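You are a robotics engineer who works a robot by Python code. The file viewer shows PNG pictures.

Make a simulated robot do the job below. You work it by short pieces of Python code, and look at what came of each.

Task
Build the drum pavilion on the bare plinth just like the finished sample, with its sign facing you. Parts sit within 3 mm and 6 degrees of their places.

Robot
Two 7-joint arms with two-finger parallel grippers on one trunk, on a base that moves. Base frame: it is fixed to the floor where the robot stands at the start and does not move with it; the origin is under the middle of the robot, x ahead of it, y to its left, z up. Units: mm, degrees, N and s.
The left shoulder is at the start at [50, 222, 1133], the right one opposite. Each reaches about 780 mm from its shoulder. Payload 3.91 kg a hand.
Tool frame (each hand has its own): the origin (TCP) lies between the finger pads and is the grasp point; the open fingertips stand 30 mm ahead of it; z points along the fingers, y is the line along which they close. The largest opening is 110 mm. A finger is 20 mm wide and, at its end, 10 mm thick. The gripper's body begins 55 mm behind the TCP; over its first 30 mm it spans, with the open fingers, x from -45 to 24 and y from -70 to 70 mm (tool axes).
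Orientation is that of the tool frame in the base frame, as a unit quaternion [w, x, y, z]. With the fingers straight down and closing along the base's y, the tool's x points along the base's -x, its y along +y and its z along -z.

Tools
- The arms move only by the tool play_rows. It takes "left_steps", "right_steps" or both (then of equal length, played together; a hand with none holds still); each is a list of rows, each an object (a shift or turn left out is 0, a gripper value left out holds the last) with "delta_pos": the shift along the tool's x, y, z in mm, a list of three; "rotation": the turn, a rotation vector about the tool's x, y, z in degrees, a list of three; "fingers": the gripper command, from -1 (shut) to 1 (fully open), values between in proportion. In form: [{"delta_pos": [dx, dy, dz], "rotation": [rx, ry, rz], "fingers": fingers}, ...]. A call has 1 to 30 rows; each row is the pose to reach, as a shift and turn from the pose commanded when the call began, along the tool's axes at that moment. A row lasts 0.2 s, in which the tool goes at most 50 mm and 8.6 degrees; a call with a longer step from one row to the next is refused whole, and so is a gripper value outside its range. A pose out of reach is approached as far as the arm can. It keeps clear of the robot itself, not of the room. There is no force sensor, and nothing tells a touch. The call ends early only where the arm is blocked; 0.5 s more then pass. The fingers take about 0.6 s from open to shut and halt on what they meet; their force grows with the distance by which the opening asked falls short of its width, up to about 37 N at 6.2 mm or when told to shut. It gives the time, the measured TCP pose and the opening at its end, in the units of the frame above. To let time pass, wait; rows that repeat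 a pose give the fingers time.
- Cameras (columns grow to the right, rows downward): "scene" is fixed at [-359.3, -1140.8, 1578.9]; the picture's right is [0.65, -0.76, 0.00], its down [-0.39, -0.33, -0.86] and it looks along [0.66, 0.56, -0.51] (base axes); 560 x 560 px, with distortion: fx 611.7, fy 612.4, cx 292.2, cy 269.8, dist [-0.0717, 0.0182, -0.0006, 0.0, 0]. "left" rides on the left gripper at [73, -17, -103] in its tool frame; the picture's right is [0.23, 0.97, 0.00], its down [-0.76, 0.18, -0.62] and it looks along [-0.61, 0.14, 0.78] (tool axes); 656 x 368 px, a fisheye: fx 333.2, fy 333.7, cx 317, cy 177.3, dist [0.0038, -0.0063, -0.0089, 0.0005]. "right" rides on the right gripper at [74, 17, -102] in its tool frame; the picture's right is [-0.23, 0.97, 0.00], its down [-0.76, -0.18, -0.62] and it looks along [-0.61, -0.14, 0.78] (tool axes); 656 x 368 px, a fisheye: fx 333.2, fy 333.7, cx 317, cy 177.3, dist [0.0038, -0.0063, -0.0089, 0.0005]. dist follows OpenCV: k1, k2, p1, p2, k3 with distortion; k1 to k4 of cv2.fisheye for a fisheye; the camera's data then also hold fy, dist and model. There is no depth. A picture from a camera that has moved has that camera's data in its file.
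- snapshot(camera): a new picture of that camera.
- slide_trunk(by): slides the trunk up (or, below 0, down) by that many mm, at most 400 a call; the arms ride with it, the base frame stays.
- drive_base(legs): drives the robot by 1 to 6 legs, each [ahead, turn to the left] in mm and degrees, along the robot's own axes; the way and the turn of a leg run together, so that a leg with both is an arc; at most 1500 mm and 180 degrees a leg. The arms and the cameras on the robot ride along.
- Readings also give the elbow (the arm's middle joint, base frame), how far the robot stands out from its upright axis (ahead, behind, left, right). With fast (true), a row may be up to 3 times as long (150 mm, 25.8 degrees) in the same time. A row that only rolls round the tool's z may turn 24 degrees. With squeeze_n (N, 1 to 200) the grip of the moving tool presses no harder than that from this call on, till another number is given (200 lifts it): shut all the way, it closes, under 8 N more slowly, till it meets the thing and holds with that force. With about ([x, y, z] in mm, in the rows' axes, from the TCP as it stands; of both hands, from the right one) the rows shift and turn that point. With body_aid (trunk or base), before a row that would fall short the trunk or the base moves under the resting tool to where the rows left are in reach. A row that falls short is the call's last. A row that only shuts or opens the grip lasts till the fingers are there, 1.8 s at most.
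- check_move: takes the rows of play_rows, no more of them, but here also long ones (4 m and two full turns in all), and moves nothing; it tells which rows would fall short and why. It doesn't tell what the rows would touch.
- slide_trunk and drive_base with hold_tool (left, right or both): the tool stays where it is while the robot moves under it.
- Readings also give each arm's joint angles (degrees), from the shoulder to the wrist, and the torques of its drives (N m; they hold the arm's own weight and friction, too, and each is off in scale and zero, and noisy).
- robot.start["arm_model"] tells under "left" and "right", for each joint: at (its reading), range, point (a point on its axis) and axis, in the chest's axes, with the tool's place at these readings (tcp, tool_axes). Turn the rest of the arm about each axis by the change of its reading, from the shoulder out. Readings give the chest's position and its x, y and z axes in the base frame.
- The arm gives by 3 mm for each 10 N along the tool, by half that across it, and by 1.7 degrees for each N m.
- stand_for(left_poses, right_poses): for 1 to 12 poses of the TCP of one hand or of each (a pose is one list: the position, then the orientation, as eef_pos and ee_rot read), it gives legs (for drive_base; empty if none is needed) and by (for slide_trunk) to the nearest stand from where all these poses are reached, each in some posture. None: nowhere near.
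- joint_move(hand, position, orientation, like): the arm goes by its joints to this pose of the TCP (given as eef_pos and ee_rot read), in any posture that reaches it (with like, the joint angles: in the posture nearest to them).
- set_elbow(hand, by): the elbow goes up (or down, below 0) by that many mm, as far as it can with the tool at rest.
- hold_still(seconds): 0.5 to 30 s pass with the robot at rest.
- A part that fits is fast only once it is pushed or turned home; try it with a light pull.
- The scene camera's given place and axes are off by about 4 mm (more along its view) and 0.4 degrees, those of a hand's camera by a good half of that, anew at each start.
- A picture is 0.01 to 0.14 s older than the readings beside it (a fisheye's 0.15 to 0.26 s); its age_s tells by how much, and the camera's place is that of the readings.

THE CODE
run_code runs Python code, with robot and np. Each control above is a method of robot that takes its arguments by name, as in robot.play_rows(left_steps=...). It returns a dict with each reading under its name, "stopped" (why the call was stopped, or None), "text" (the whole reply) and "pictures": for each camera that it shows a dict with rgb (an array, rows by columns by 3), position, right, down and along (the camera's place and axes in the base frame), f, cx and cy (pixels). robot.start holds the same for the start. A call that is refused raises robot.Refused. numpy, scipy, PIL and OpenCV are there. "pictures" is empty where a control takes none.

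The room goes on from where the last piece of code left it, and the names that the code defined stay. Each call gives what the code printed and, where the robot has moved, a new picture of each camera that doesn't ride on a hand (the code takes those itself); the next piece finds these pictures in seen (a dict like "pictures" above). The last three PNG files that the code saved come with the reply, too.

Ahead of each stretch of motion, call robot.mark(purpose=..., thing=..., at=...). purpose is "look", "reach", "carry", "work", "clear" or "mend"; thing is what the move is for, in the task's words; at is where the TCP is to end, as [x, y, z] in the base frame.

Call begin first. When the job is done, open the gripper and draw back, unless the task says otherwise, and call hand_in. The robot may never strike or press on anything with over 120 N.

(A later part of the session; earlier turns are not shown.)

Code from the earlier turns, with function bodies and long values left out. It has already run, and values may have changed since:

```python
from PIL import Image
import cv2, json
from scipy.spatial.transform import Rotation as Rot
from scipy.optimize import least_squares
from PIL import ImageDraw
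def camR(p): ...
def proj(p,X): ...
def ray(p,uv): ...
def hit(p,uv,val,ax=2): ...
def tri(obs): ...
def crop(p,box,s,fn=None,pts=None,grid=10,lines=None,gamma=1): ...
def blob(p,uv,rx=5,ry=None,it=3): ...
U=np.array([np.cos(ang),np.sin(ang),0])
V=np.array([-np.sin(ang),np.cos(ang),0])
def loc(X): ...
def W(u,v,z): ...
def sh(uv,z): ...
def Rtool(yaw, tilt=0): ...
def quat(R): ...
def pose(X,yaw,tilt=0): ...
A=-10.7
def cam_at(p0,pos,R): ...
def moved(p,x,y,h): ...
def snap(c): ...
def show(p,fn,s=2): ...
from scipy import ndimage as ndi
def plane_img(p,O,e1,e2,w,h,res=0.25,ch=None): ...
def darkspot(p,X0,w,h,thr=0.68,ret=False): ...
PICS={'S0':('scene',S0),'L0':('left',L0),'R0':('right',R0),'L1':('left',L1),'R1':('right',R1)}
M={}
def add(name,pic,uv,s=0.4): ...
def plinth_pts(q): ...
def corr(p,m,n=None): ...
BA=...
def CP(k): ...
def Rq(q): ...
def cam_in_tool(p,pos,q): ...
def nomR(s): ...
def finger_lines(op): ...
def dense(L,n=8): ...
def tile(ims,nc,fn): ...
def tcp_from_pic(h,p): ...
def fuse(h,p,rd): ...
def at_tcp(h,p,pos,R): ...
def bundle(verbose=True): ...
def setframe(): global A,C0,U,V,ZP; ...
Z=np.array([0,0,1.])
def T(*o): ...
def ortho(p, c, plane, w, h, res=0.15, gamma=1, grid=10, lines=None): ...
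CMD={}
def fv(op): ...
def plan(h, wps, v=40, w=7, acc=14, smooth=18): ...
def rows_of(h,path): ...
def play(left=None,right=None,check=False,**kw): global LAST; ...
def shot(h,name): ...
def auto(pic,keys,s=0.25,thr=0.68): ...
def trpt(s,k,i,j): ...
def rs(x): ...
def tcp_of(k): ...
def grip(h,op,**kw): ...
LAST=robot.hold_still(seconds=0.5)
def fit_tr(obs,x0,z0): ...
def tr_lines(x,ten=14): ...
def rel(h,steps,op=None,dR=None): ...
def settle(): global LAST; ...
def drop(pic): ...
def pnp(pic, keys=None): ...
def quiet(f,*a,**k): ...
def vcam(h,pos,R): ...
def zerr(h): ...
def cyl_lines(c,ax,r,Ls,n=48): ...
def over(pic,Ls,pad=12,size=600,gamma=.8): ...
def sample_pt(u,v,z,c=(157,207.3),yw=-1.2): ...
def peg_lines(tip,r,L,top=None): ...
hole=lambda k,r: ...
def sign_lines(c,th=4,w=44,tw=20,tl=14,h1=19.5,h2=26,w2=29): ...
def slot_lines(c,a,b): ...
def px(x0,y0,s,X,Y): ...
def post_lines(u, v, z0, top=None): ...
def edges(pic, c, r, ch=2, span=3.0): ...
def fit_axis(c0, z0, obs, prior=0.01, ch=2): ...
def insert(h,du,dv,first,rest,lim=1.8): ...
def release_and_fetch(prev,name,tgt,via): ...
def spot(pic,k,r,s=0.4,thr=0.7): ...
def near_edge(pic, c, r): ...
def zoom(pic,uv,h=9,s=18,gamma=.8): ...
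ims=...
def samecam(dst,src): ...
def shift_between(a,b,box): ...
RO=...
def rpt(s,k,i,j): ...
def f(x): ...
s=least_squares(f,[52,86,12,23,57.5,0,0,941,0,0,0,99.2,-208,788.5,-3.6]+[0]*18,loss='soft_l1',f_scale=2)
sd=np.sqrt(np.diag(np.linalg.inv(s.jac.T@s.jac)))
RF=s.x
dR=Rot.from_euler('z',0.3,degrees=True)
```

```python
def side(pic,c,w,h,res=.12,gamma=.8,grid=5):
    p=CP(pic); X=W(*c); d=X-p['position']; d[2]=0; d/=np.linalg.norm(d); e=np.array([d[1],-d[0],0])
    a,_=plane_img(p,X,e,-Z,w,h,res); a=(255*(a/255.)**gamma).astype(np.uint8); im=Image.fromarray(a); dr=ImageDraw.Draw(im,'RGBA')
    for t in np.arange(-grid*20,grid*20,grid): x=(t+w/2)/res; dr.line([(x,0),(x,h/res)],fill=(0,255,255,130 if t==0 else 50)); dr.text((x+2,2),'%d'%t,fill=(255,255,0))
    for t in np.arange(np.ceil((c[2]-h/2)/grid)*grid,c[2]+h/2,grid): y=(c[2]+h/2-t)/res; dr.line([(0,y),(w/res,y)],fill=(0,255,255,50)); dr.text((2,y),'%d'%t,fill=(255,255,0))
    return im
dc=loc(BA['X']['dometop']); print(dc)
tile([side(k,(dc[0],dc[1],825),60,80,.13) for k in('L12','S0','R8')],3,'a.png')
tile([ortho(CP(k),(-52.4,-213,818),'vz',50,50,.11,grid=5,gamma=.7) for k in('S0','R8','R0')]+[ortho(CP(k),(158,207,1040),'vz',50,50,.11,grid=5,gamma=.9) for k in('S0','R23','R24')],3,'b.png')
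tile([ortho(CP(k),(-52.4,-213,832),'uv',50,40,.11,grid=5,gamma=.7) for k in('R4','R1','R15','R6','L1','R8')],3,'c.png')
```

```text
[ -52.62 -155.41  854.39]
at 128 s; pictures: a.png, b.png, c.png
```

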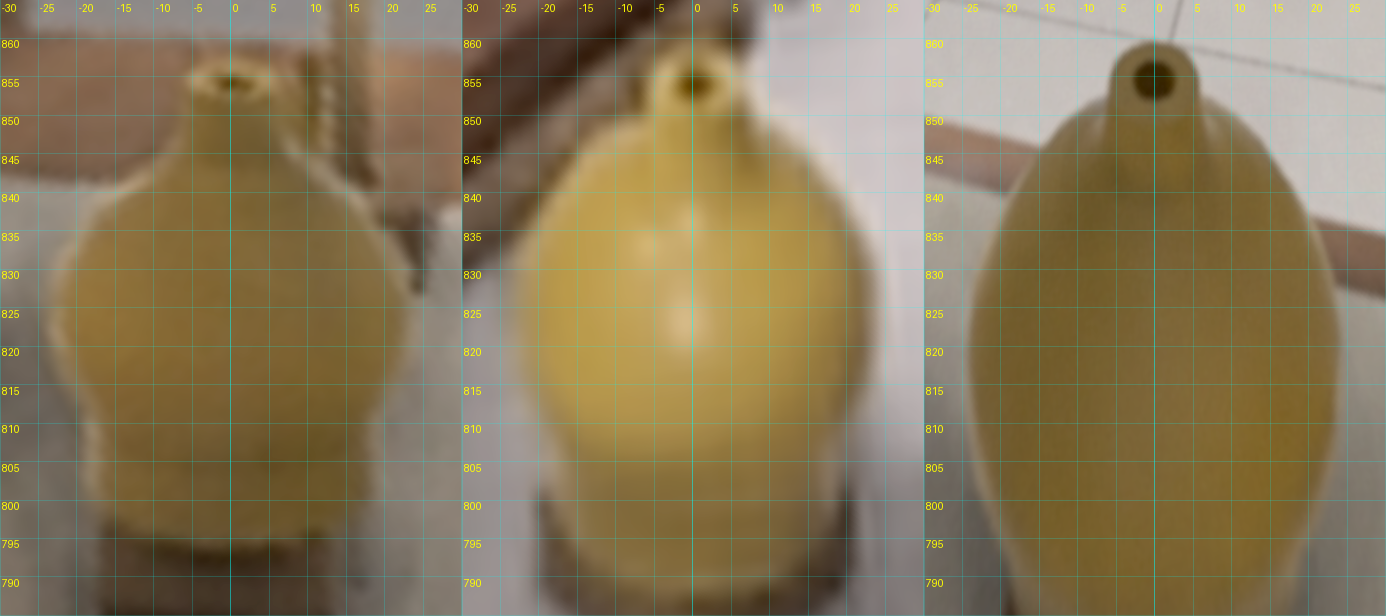

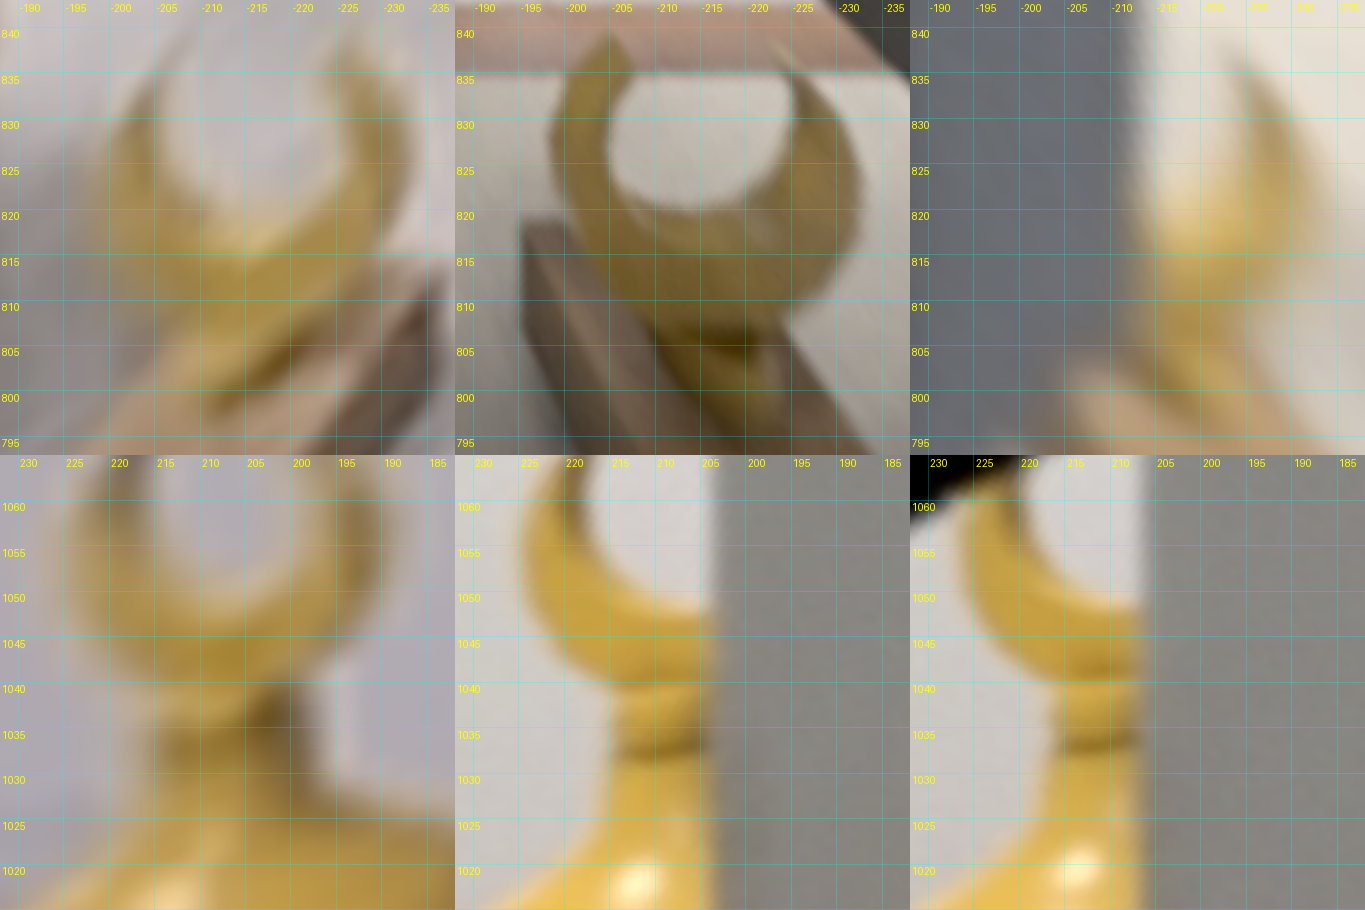

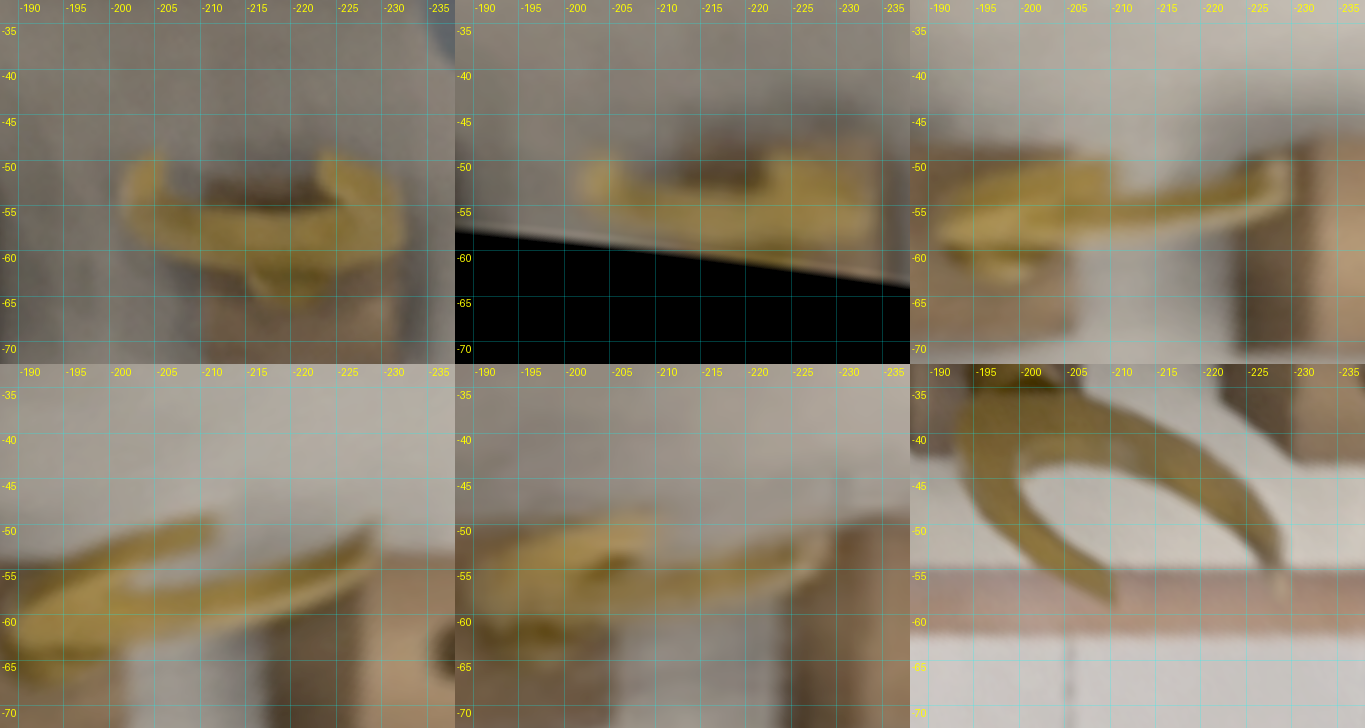

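```python
def boxpts(lo,hi,d=7):
    ax=[np.linspace(l,h,max(2,int((h-l)/d)+1)) for l,h in zip(lo,hi)]; return np.array(np.meshgrid(*ax)).reshape(3,-1).T
def hand_pts(op):
    o=op/2; P_=[boxpts((-45,-70,-85),(24,70,-55)),boxpts((-50,-70,-130),(35,70,-85)),boxpts((55,-8,-145),(112,45,-88)),boxpts((-45,-45,-235),(45,45,-130),15)]
    F=[]
    for s in(1,-1): F+=[boxpts((-10,o,0),(10,o+10,30),5)*[1,s,1],boxpts((-11,o,-55),(11,o+20,0),5)*[1,s,1]]
    return np.concatenate(P_),np.concatenate(F)
OB={'eave':((-53,-85,923),(53,85,942)),'roofmid':((-42,-60,940),(42,60,951)),'rooftop':((-29,-36,950),(29,36,960)),'cube':((-23,-23,958),(23,23,981)),'body':((-45,-77,788),(45,77,923)),'beater':((-69,-79,808),(-55,-65,874)),'plinth':((-76,-91,788),(51,91,809)),'crescent':((-58,-232,788),(-47,-199,838)),'mat':((-100,-310,700),(240,300,803)),'sample':((100,118,788),(235,298,1075))}
def clearance(path,skip=()):
    best={}
    for i,(p,R,op) in enumerate(path):
        for nm,Q in zip(('hand','fingers'),hand_pts(max(op,5))):
            L=loc(p+R.apply(Q))
            for k,(lo,hi) in OB.items():
                if k in skip: continue
                d=np.linalg.norm(np.maximum(0,np.maximum(np.array(lo)-L,L-np.array(hi))),axis=1).min()
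                if d<best.get((nm,k),(1e9,))[0]: best[(nm,k)]=(round(d,1),i)
    print(sorted((v,k) for k,v in best.items())[:8])
TD=26; RDo=Rtool(A-90,-TD); zt=np.array([0,np.sin(np.radians(TD)),-np.cos(np.radians(TD))])
GD=np.array([-52.4,-155.4,824])-18*zt+[0.2,-0.9,1.0]
c=loc(CMD['right'][0]); keep=CMD['right'][2]; CMD['right'][2]=64
pr=plan('right',[(W(c[0],c[1],1042),None,64),(W(-30,-130,1035),Rtool(A-55,-12),66),(W(-52,-190,950),RDo,66),(W(*(GD-48*zt)),RDo,66)],v=42,w=8.3,acc=11,smooth=14)
CMD['right'][2]=keep
clearance(pr+[(W(*GD),RDo,62)]); r=play(right=pr+[(W(*GD),RDo,62)],check=True)
```

```text
[((np.float64(6.8), 18), ('fingers', 'mat')), ((np.float64(7.7), 0), ('fingers', 'cube')), ((np.float64(10.5), 0), ('fingers', 'rooftop')), ((np.float64(19.5), 0), ('fingers', 'roofmid')), ((np.float64(28.5), 0), ('fingers', 'eave')), ((np.float64(32.3), 18), ('hand', 'eave')), ((np.float64(32.9), 18), ('hand', 'crescent')), ((np.float64(33.3), 18), ('fingers', 'crescent'))]
19 rows: every row is in reach
at 128 s; pictures: scene
```

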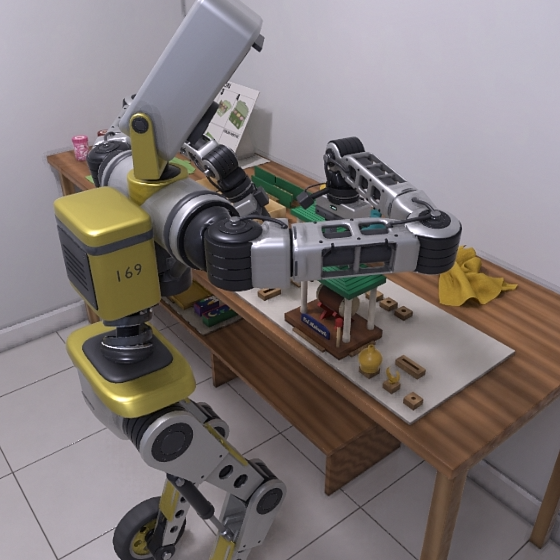

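```python
robot.mark(purpose='clear',thing='roof',at=W(1,-1,1042).tolist())
play(right=rel('right',[(0,0,1.5)],op=64))
c=loc(CMD['right'][0])
pr=plan('right',[(W(c[0],c[1],1042),None,64),(W(-30,-130,1035),Rtool(A-55,-12),66),(W(-52,-190,950),RDo,66),(W(*(GD-48*zt)),RDo,66)],v=42,w=8.3,acc=11,smooth=14)
robot.mark(purpose='reach',thing='dome',at=W(*GD).tolist())
play(right=pr); settle()
show(shot('right','R25'),'r.png'); show(shot('left','L22'),'l.png'); shot('scene','S10'); samecam('L22','L16')
```

```text
right t 128.6 rows 1 at [  0.47  -0.02 992.5 ] err [-0.43  1.28 -2.  ] rot err [0.24 0.09 0.12] open 64.6 j [90.2, 35.5, -80.9, 114.8, -85.9, 98.2, -101.4] tq [14.37, 0.24, 7.03, -0.35, 0.1, 0.0, 0.04]
right t 132.5 rows 18 at [ -52.4  -183.24  883.4 ] err [-0.2   1.99 -0.92] rot err [-0.03  0.32 -0.11] open 65.6 j [74.7, 86.0, -91.6, 120.8, -75.9, 62.7, -63.1] tq [6.97, 2.81, 6.55, 0.26, 0.52, -0.2, 0.0]
R25 tcp [ -51.75 -183.5   884.  ] minus cmd [ 0.45  1.73 -0.32] [ 0.13  0.26 -0.1 ]
L22 tcp [-20.57 224.75 944.07] minus cmd [ 0.11  0.24 -0.93] [-0.2   0.11 -0.03]
at 133 s; pictures: scene, r.png, l.png
```

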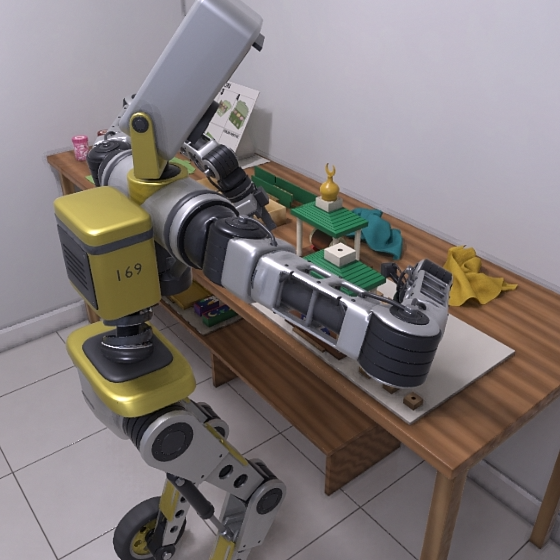

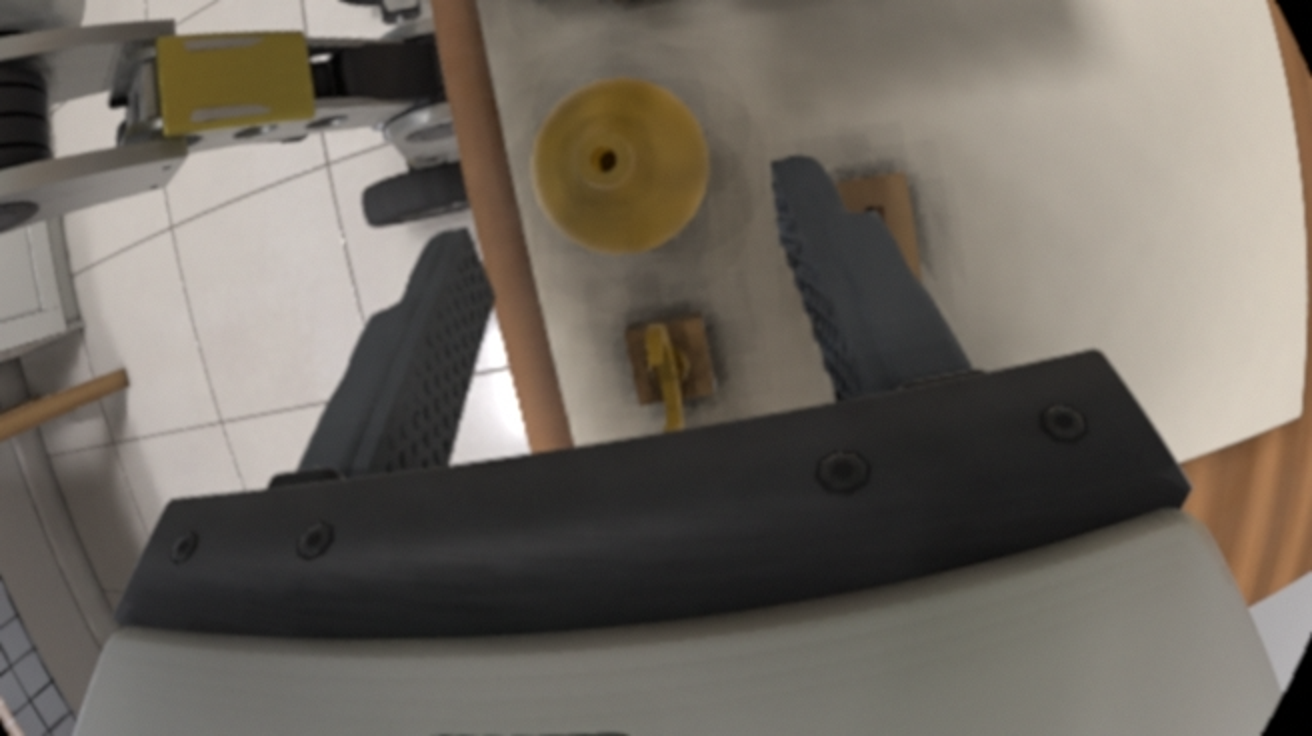

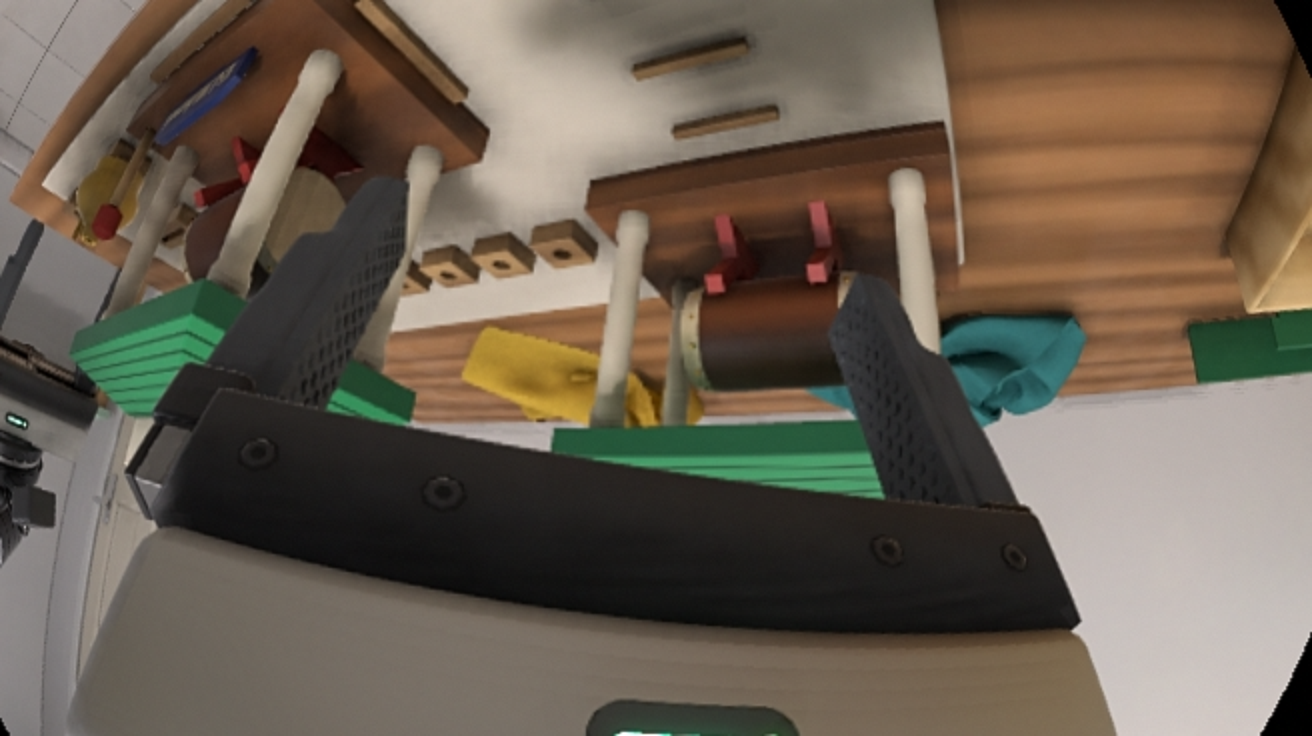

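```python
spot('R25','dometop',5); t=loc(pnp('R25')); off=t-loc(CMD['right'][0])
GT=np.array([dc[0],dc[1],824])-18*zt; tgt=W(*(GT-off*[1,.8,1])); print(loc(tgt))
play(right=plan('right',[(tgt,RDo,60)],v=20,acc=9)+[(tgt,RDo,0)],squeeze_n=25); settle()
shot('right','R26'); crop(PICS['R26'][1],(190,20,440,240),4,'a.png',gamma=.7)
ortho(CP('R25'),(-52.4,-215,825),'uv',50,40,.08,grid=5,gamma=.7).save('b.png')
```

```text
R25 dometop [303.39  80.28] off [-0.12  0.72 -0.  ] dia 4.1
R25 pnp tcp [ -51.65 -184.2   883.93] minus cmd [ 0.55  1.03 -0.39] res 0.08
[ -53.17 -164.12  840.57]
right t 135.3 rows 6 at [ -52.87 -162.36  839.5 ] err [ 0.3   1.76 -1.07] rot err [ 0.01 -0.12 -0.04] open 46.0 j [69.3, 81.3, -94.6, 120.2, -82.3, 54.8, -60.1] tq [7.09, 2.57, 6.04, 0.68, 0.36, -0.26, 0.09]
R26 tcp [ -53.04 -162.1   839.25] minus cmd [ 0.13  2.02 -1.32] [ 0.   -0.08 -0.01]
at 136 s; pictures: scene, a.png, b.png
```

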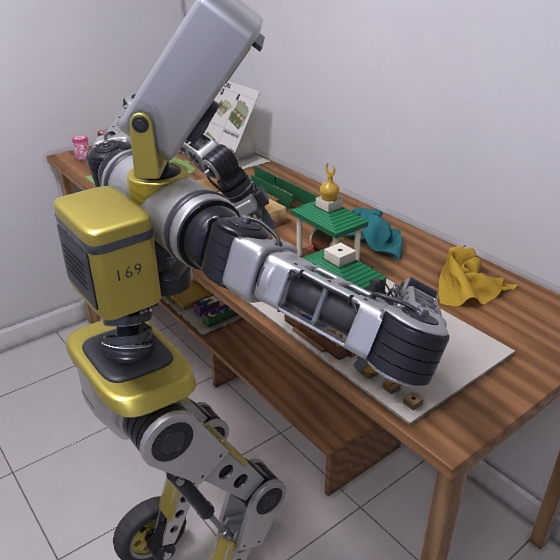

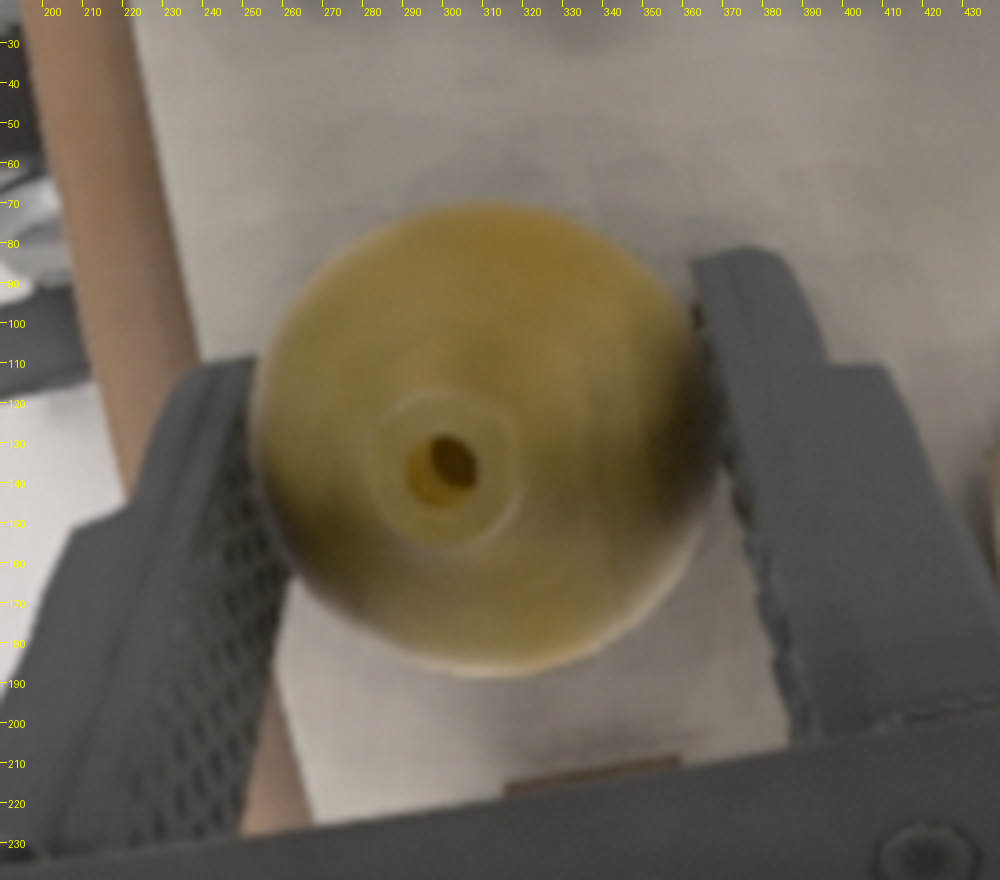

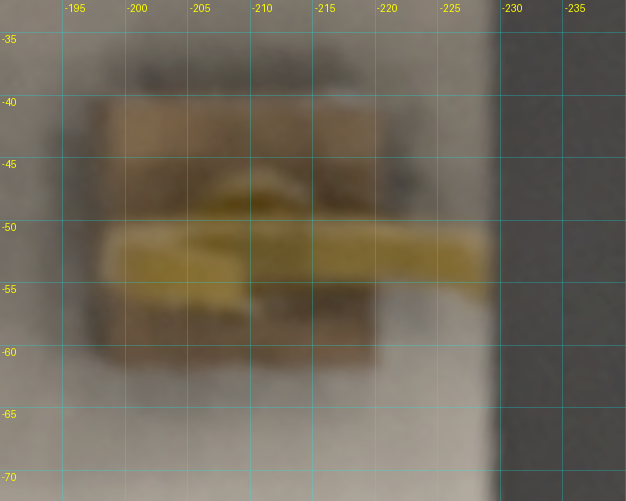

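```python
BA['X']['hole2']=W(0,0,980.9); spot('S10','hole2',9); spot('R24','hole2',9); quiet(spot,'R24','dometop',5); quiet(spot,'R24','beabase',8)
h2=M.pop('hole2'); pnp('R24'); Xh,e=tri([(CP(k),h2[k][0]) for k in h2]); print('hole',loc(Xh),e,loc(hit(CP('R24'),h2['R24'][0],980.9)),loc(hit(CP('S10'),h2['S10'][0],980.9)))
c=loc(CMD['right'][0])
pr=plan('right',[(W(c[0],c[1],1010),),(W(-35,-115,1058),),(W(0,-8.2,1060),),(W(0,-8.2,1037),)],v=38,acc=9)
clearance(pr); r=play(right=pr,check=True)
if 'every row' in r['text']:
    robot.mark(purpose='carry',thing='dome',at=W(0,-7,1018).tolist())
    play(right=pr); settle()
    show(shot('right','R27'),'r.png'); shot('left','L23'); shot('scene','S11'); samecam('L23','L16')
    tile([crop(PICS['L23'][1],(0,170,130,300),5),crop(PICS['S11'][1],(310,205,375,270),10)],2,'a.png')
```

```text
S10 hole2 [339.69 249.52] off [2.46 0.11 0.  ] dia 9.6
R24 hole2 [310.99 133.74] off [1.54 0.14 0.  ] dia 10.8
R24 pnp tcp [  1.1    0.03 995.27] minus cmd [0.2  1.33 2.27] res 0.59
hole [  1.69  -0.34 981.11] [array([-0.1,  0.1]), array([-0.2,  0.8])] [[  1.47  -0.21 980.9 ]] [[  2.42   0.02 980.9 ]]
[((np.float64(12.5), 0), ('fingers', 'mat')), ((np.float64(24.3), 0), ('fingers', 'crescent')), ((np.float64(24.7), 13), ('fingers', 'cube')), ((np.float64(37.1), 0), ('hand', 'eave')), ((np.float64(38.5), 0), ('hand', 'crescent')), ((np.float64(45.7), 13), ('fingers', 'rooftop')), ((np.float64(48.4), 0), ('hand', 'roofmid')), ((np.float64(53.2), 0), ('fingers', 'plinth'))]
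14 rows: every row is in reach
right t 139.0 rows 14 at [   1.54   -6.84 1037.  ] err [1.54 1.36 0.  ] rot err [ 0.08 -0.2  -0.06] open 46.0 j [95.5, 52.3, -82.0, 118.5, -70.7, 75.3, -24.1] tq [11.94, -1.13, 7.18, -1.08, 0.36, -0.26, 0.0]
R27 tcp [   1.65   -7.46 1038.09] minus cmd [1.65 0.74 1.09] [ 0.03 -0.05 -0.04]
L23 tcp [-20.54 224.86 944.01] minus cmd [ 0.15  0.36 -0.99] [-0.2   0.12 -0.02]
at 140 s; pictures: scene, r.png, a.png
```

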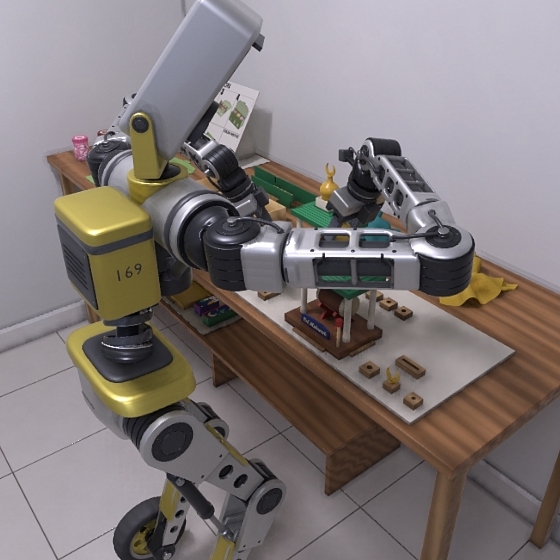

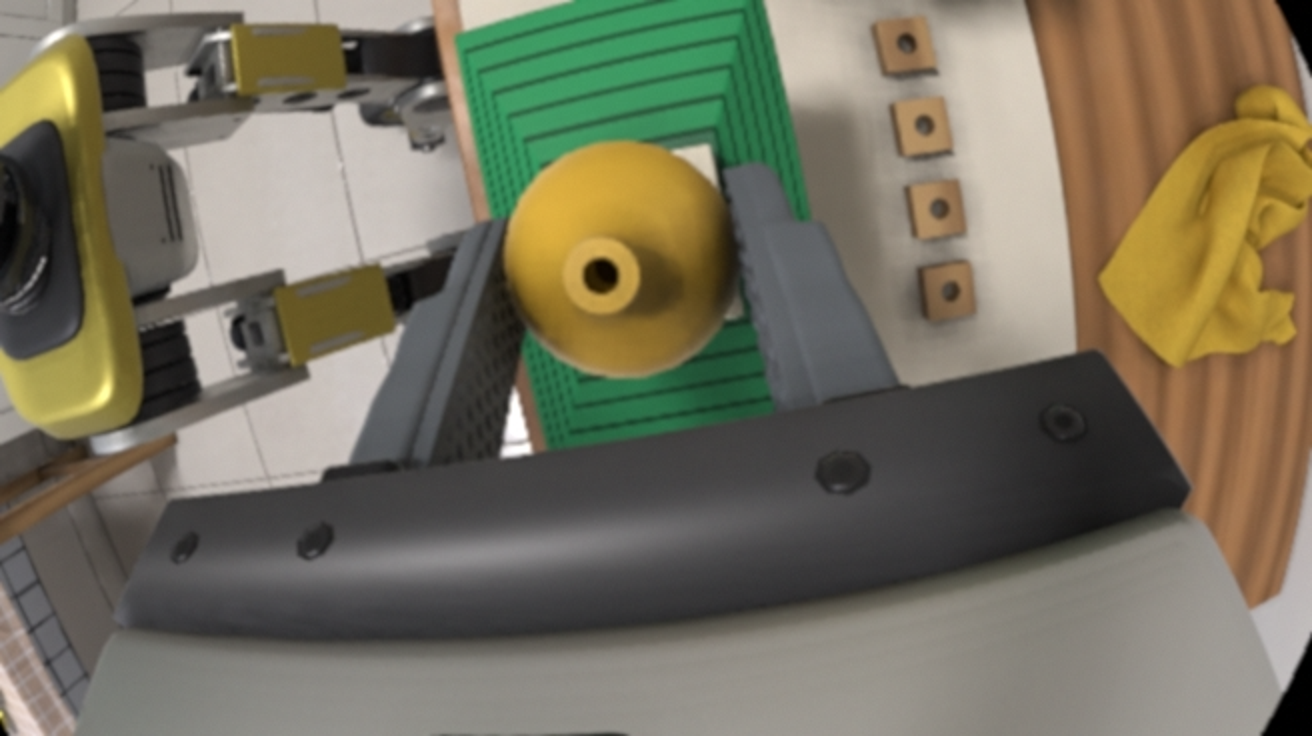

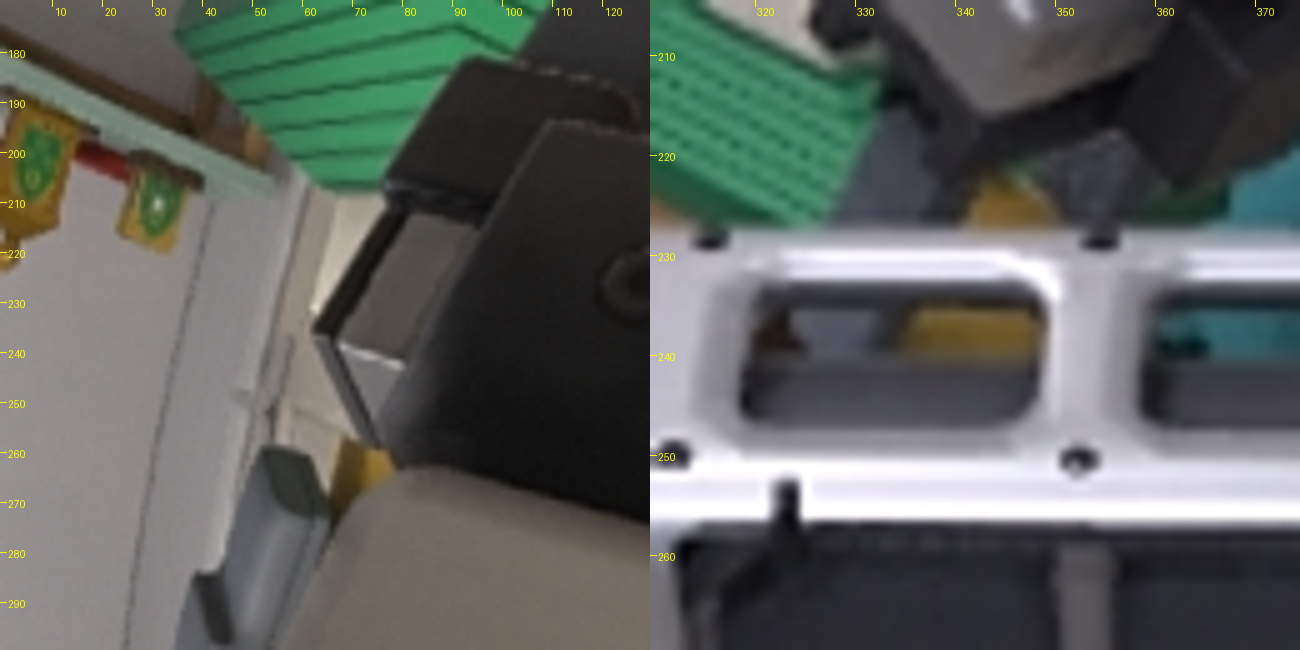

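```python
t=loc(tcp_of('R27')[0]); zb=t[2]-36.9; print(t,zb)
tile([ortho(CP('R27'),(0,0,980.9),'uv',70,70,.1,grid=5,gamma=1),ortho(CP('R27'),(0,0,zb+21.5),'uv',60,60,.1,grid=5,gamma=1)],2,'a.png')
tile([ortho(CP('R27'),(0,0,zb+51.9),'uv',24,24,.05,grid=2,gamma=1),ortho(CP('R26'),(-52,-155,854.4),'uv',24,24,.05,grid=2,gamma=.6),ortho(CP('R27'),(-50,83,936),'uv',24,24,.05,grid=2,gamma=1)],3,'b.png')
def circle(pic,c,r,ch,span=2.5,ang=(0,360),sign=-1):
    p=CP(pic); g=p['rgb'].astype(np.float32); g=g@np.array(ch,np.float32); P_=[]
    for a in np.radians(np.arange(ang[0],ang[1],6)):
        s=np.arange(r-span,r+span,.04); d=np.cos(a)*U+np.sin(a)*V; uv=proj(p,W(*c)+s[:,None]*d); pr=ndi.map_coordinates(g,[uv[:,1],uv[:,0]],order=3)
        gr=sign*ndi.gaussian_filter1d(pr,5,order=1); i=np.argmax(gr); P_.append(np.array(c[:2])+s[i]*np.array([np.cos(a),np.sin(a)]))
    P_=np.array(P_); s=least_squares(lambda x:np.linalg.norm(P_-x[:2],axis=1)-x[2],[c[0],c[1],r],loss='soft_l1',f_scale=.15); print(pic,'circle',s.x,'res',np.median(np.abs(s.fun)).round(2)); return s.x
circle('R27',(1.8,-.5,zb+21.5),23.3,(1,0,-.3),span=3)
circle('R27',(1.8,-.5,zb+51.9),2.6,(1,0,0),span=1.5,sign=1)
```

```text
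[   1.65   -7.46 1038.09] 1001.1932798310951
R27 circle [ 0.82 -0.2  24.42] res 0.11
R27 circle [1.5  0.12 2.82] res 0.03
at 140 s; pictures: a.png, b.png
```

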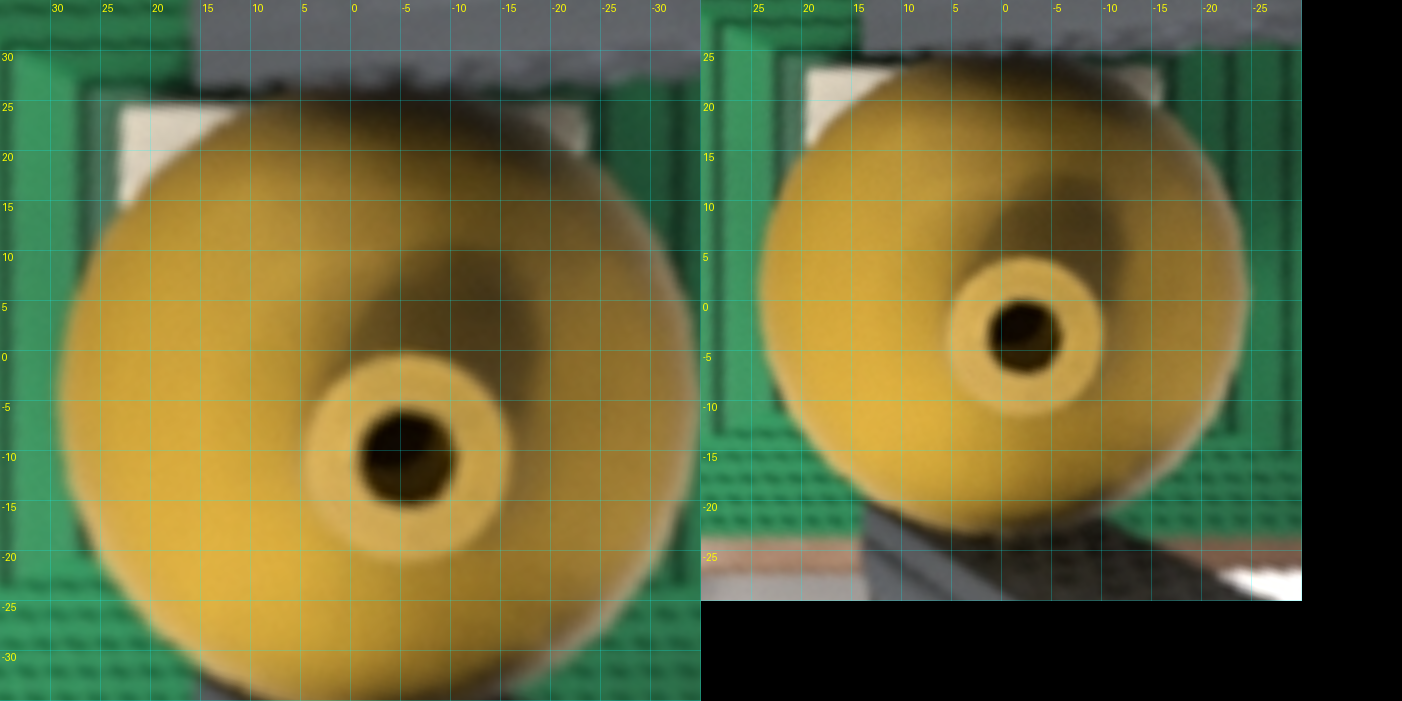

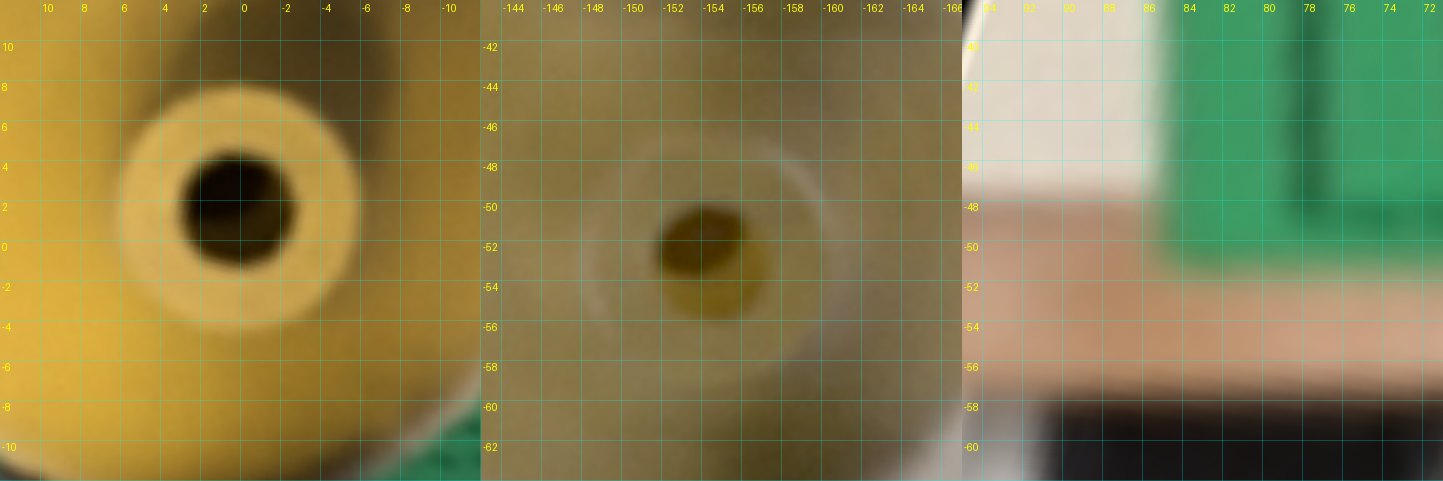

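```python
insert('right',-.2,-.4,12.5,10,lim=2.6)
shot('right','R28'); print('dome base',loc(tcp_of('R28')[0])[2]-36.9, shift_between('R27','R28',(275,110,325,160)))
shot('left','L24'); samecam('L24','L16')
tile([crop(PICS['R28'][1],(200,0,440,230),3),crop(PICS['L24'][1],(0,170,130,300),5)],2,'a.png')
for k in('L19','L22','L24'):
    print(k,[tuple(np.round(edges(k,(-36,68,ZP+h),7)[:2],2)) for h in(25,40,55,95)],[tuple(np.round(edges(k,(-36,-68,ZP+h),7)[:2],2)) for h in(60,80,90)])
```

```text
right t 140.8 rows 4 at [  -0.16   -6.96 1024.5 ] err [0.04 1.64 0.  ] rot err [ 0.01 -0.12 -0.04] open 46.0 j [93.8, 52.7, -82.8, 119.3, -72.5, 73.9, -24.3] tq [11.81, -0.27, 6.93, -0.85, 0.29, -0.3, 0.0]
right t 141.6 rows 3 at [  -0.04   -7.64 1018.  ] err [0.16 0.96 3.5 ] rot err [ 0.17 -0.27 -0.16] open 46.0 j [92.9, 53.1, -83.1, 119.6, -73.4, 73.1, -24.7] tq [8.24, -0.03, 3.61, -0.08, -0.03, 0.26, -0.01]
R28 tcp [  -0.12   -7.41 1017.77] minus cmd [0.08 1.19 3.27] [ 0.17 -0.29 -0.13]
dome base 980.8674533468699 (array([ 0.02, -0.02], dtype=float32), 0.999664394661656)
L24 tcp [-20.9  224.94 943.99] minus cmd [-0.22  0.43 -1.01] [-0.17  0.03 -0.01]
L19 [(np.float64(0.41), np.float64(13.94)), (np.float64(0.34), np.float64(14.21)), (np.float64(0.3), np.float64(14.21)), (np.float64(0.79), np.float64(14.76))] [(np.float64(0.38), np.float64(14.02)), (np.float64(0.36), np.float64(14.02)), (np.float64(0.38), np.float64(13.93))]
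L22 [(np.float64(0.4), np.float64(13.96)), (np.float64(0.34), np.float64(14.2)), (np.float64(0.29), np.float64(14.2)), (np.float64(0.15), np.float64(13.55))] [(np.float64(0.22), np.float64(13.98)), (np.float64(0.32), np.float64(14.58)), (np.float64(0.08), np.float64(18.88))]
L24 [(np.float64(0.41), np.float64(13.94)), (np.float64(0.44), np.float64(14.08)), (np.float64(0.35), np.float64(14.25)), (np.float64(0.23), np.float64(13.61))] [(np.float64(0.29), np.float64(13.9)), (np.float64(1.29), np.float64(16.41)), (np.float64(0.04), np.float64(18.75))]
at 142 s; pictures: scene, a.png
```

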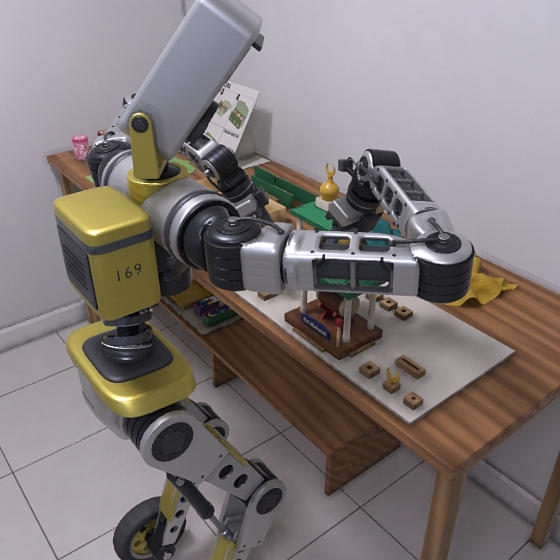

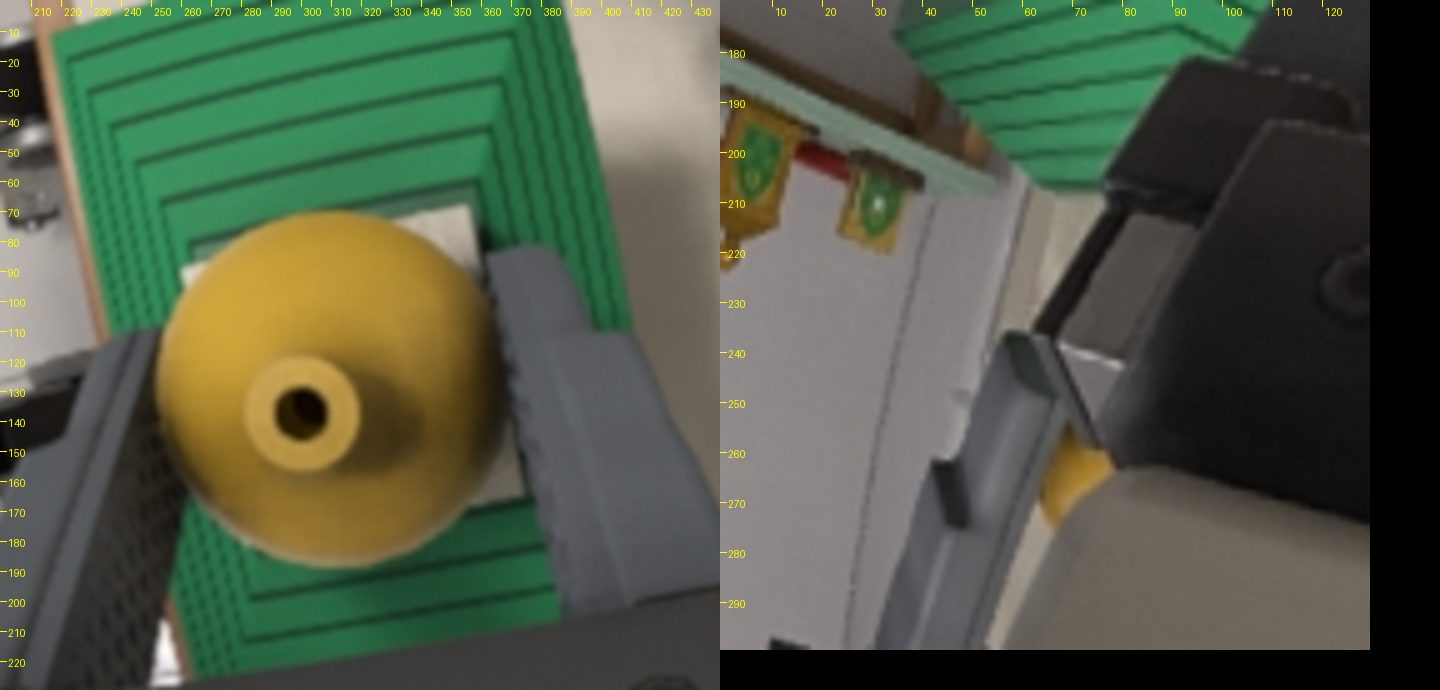

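```python
OB['dome']=((-24,-24,981),(24,24,1033)); RS=Rtool(A-90)
robot.mark(purpose='clear',thing='dome',at=W(0,-40,1065).tolist())
play(right=rel('right',[(0,0,2)],op=64))
c=loc(CMD['right'][0])
pr=plan('right',[(W(*(c-58*zt)),None,64),(W(-25,-140,1050),Rtool(A-90,-18),45),(W(-52.7,-222,960),Rtool(A-90,-6),26),(W(-52.7,-216.5,905),RS,24),(W(-52.7,-216.5,880),RS,24)],v=42,acc=11,smooth=16)
clearance(pr+[(W(-52.7,-216.5,841),RS,20)]); r=play(right=pr,check=True)
if 'every row' in r['text']:
    robot.mark(purpose='reach',thing='crescent',at=W(-52.5,-215,841).tolist())
    play(right=pr); settle()
    show(shot('right','R29'),'r.png'); shot('scene','S12'); shot('left','L25'); samecam('L25','L16')
    tile([crop(PICS['R29'][1],(270,40,360,140),7,gamma=.7),crop(PICS['S12'][1],(300,200,390,300),7)],2,'a.png')
```

```text
right t 142.8 rows 1 at [  -0.45   -6.5  1015.6 ] err [-0.25  2.1  -0.9 ] rot err [-0.24  0.   -0.1 ] open 63.8 j [92.9, 52.8, -83.3, 119.5, -73.5, 73.3, -24.4] tq [12.91, -0.77, 7.13, -0.71, 0.25, -0.31, 0.05]
[((np.float64(4.3), 13), ('fingers', 'crescent')), ((np.float64(7.3), 2), ('fingers', 'dome')), ((np.float64(8.0), 13), ('fingers', 'mat')), ((np.float64(13.9), 0), ('fingers', 'cube')), ((np.float64(19.5), 13), ('hand', 'eave')), ((np.float64(28.1), 13), ('hand', 'body')), ((np.float64(31.8), 0), ('fingers', 'rooftop')), ((np.float64(40.7), 0), ('fingers', 'roofmid'))]
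13 rows: every row is in reach
right t 145.7 rows 13 at [ -51.72 -215.57  880.2 ] err [0.98 0.93 0.2 ] rot err [0.1  0.23 0.26] open 23.7 j [80.0, 80.3, -94.7, 126.4, -99.9, 79.4, -43.9] tq [8.06, 1.44, 6.41, 0.5, 0.0, -0.06, 0.07]
R29 tcp [ -51.7  -215.48  880.17] minus cmd [1.   1.02 0.17] [0.19 0.14 0.26]
L25 tcp [-20.39 224.89 943.88] minus cmd [ 0.3   0.38 -1.12] [-0.15  0.11  0.06]
at 146 s; pictures: scene, r.png, a.png
```

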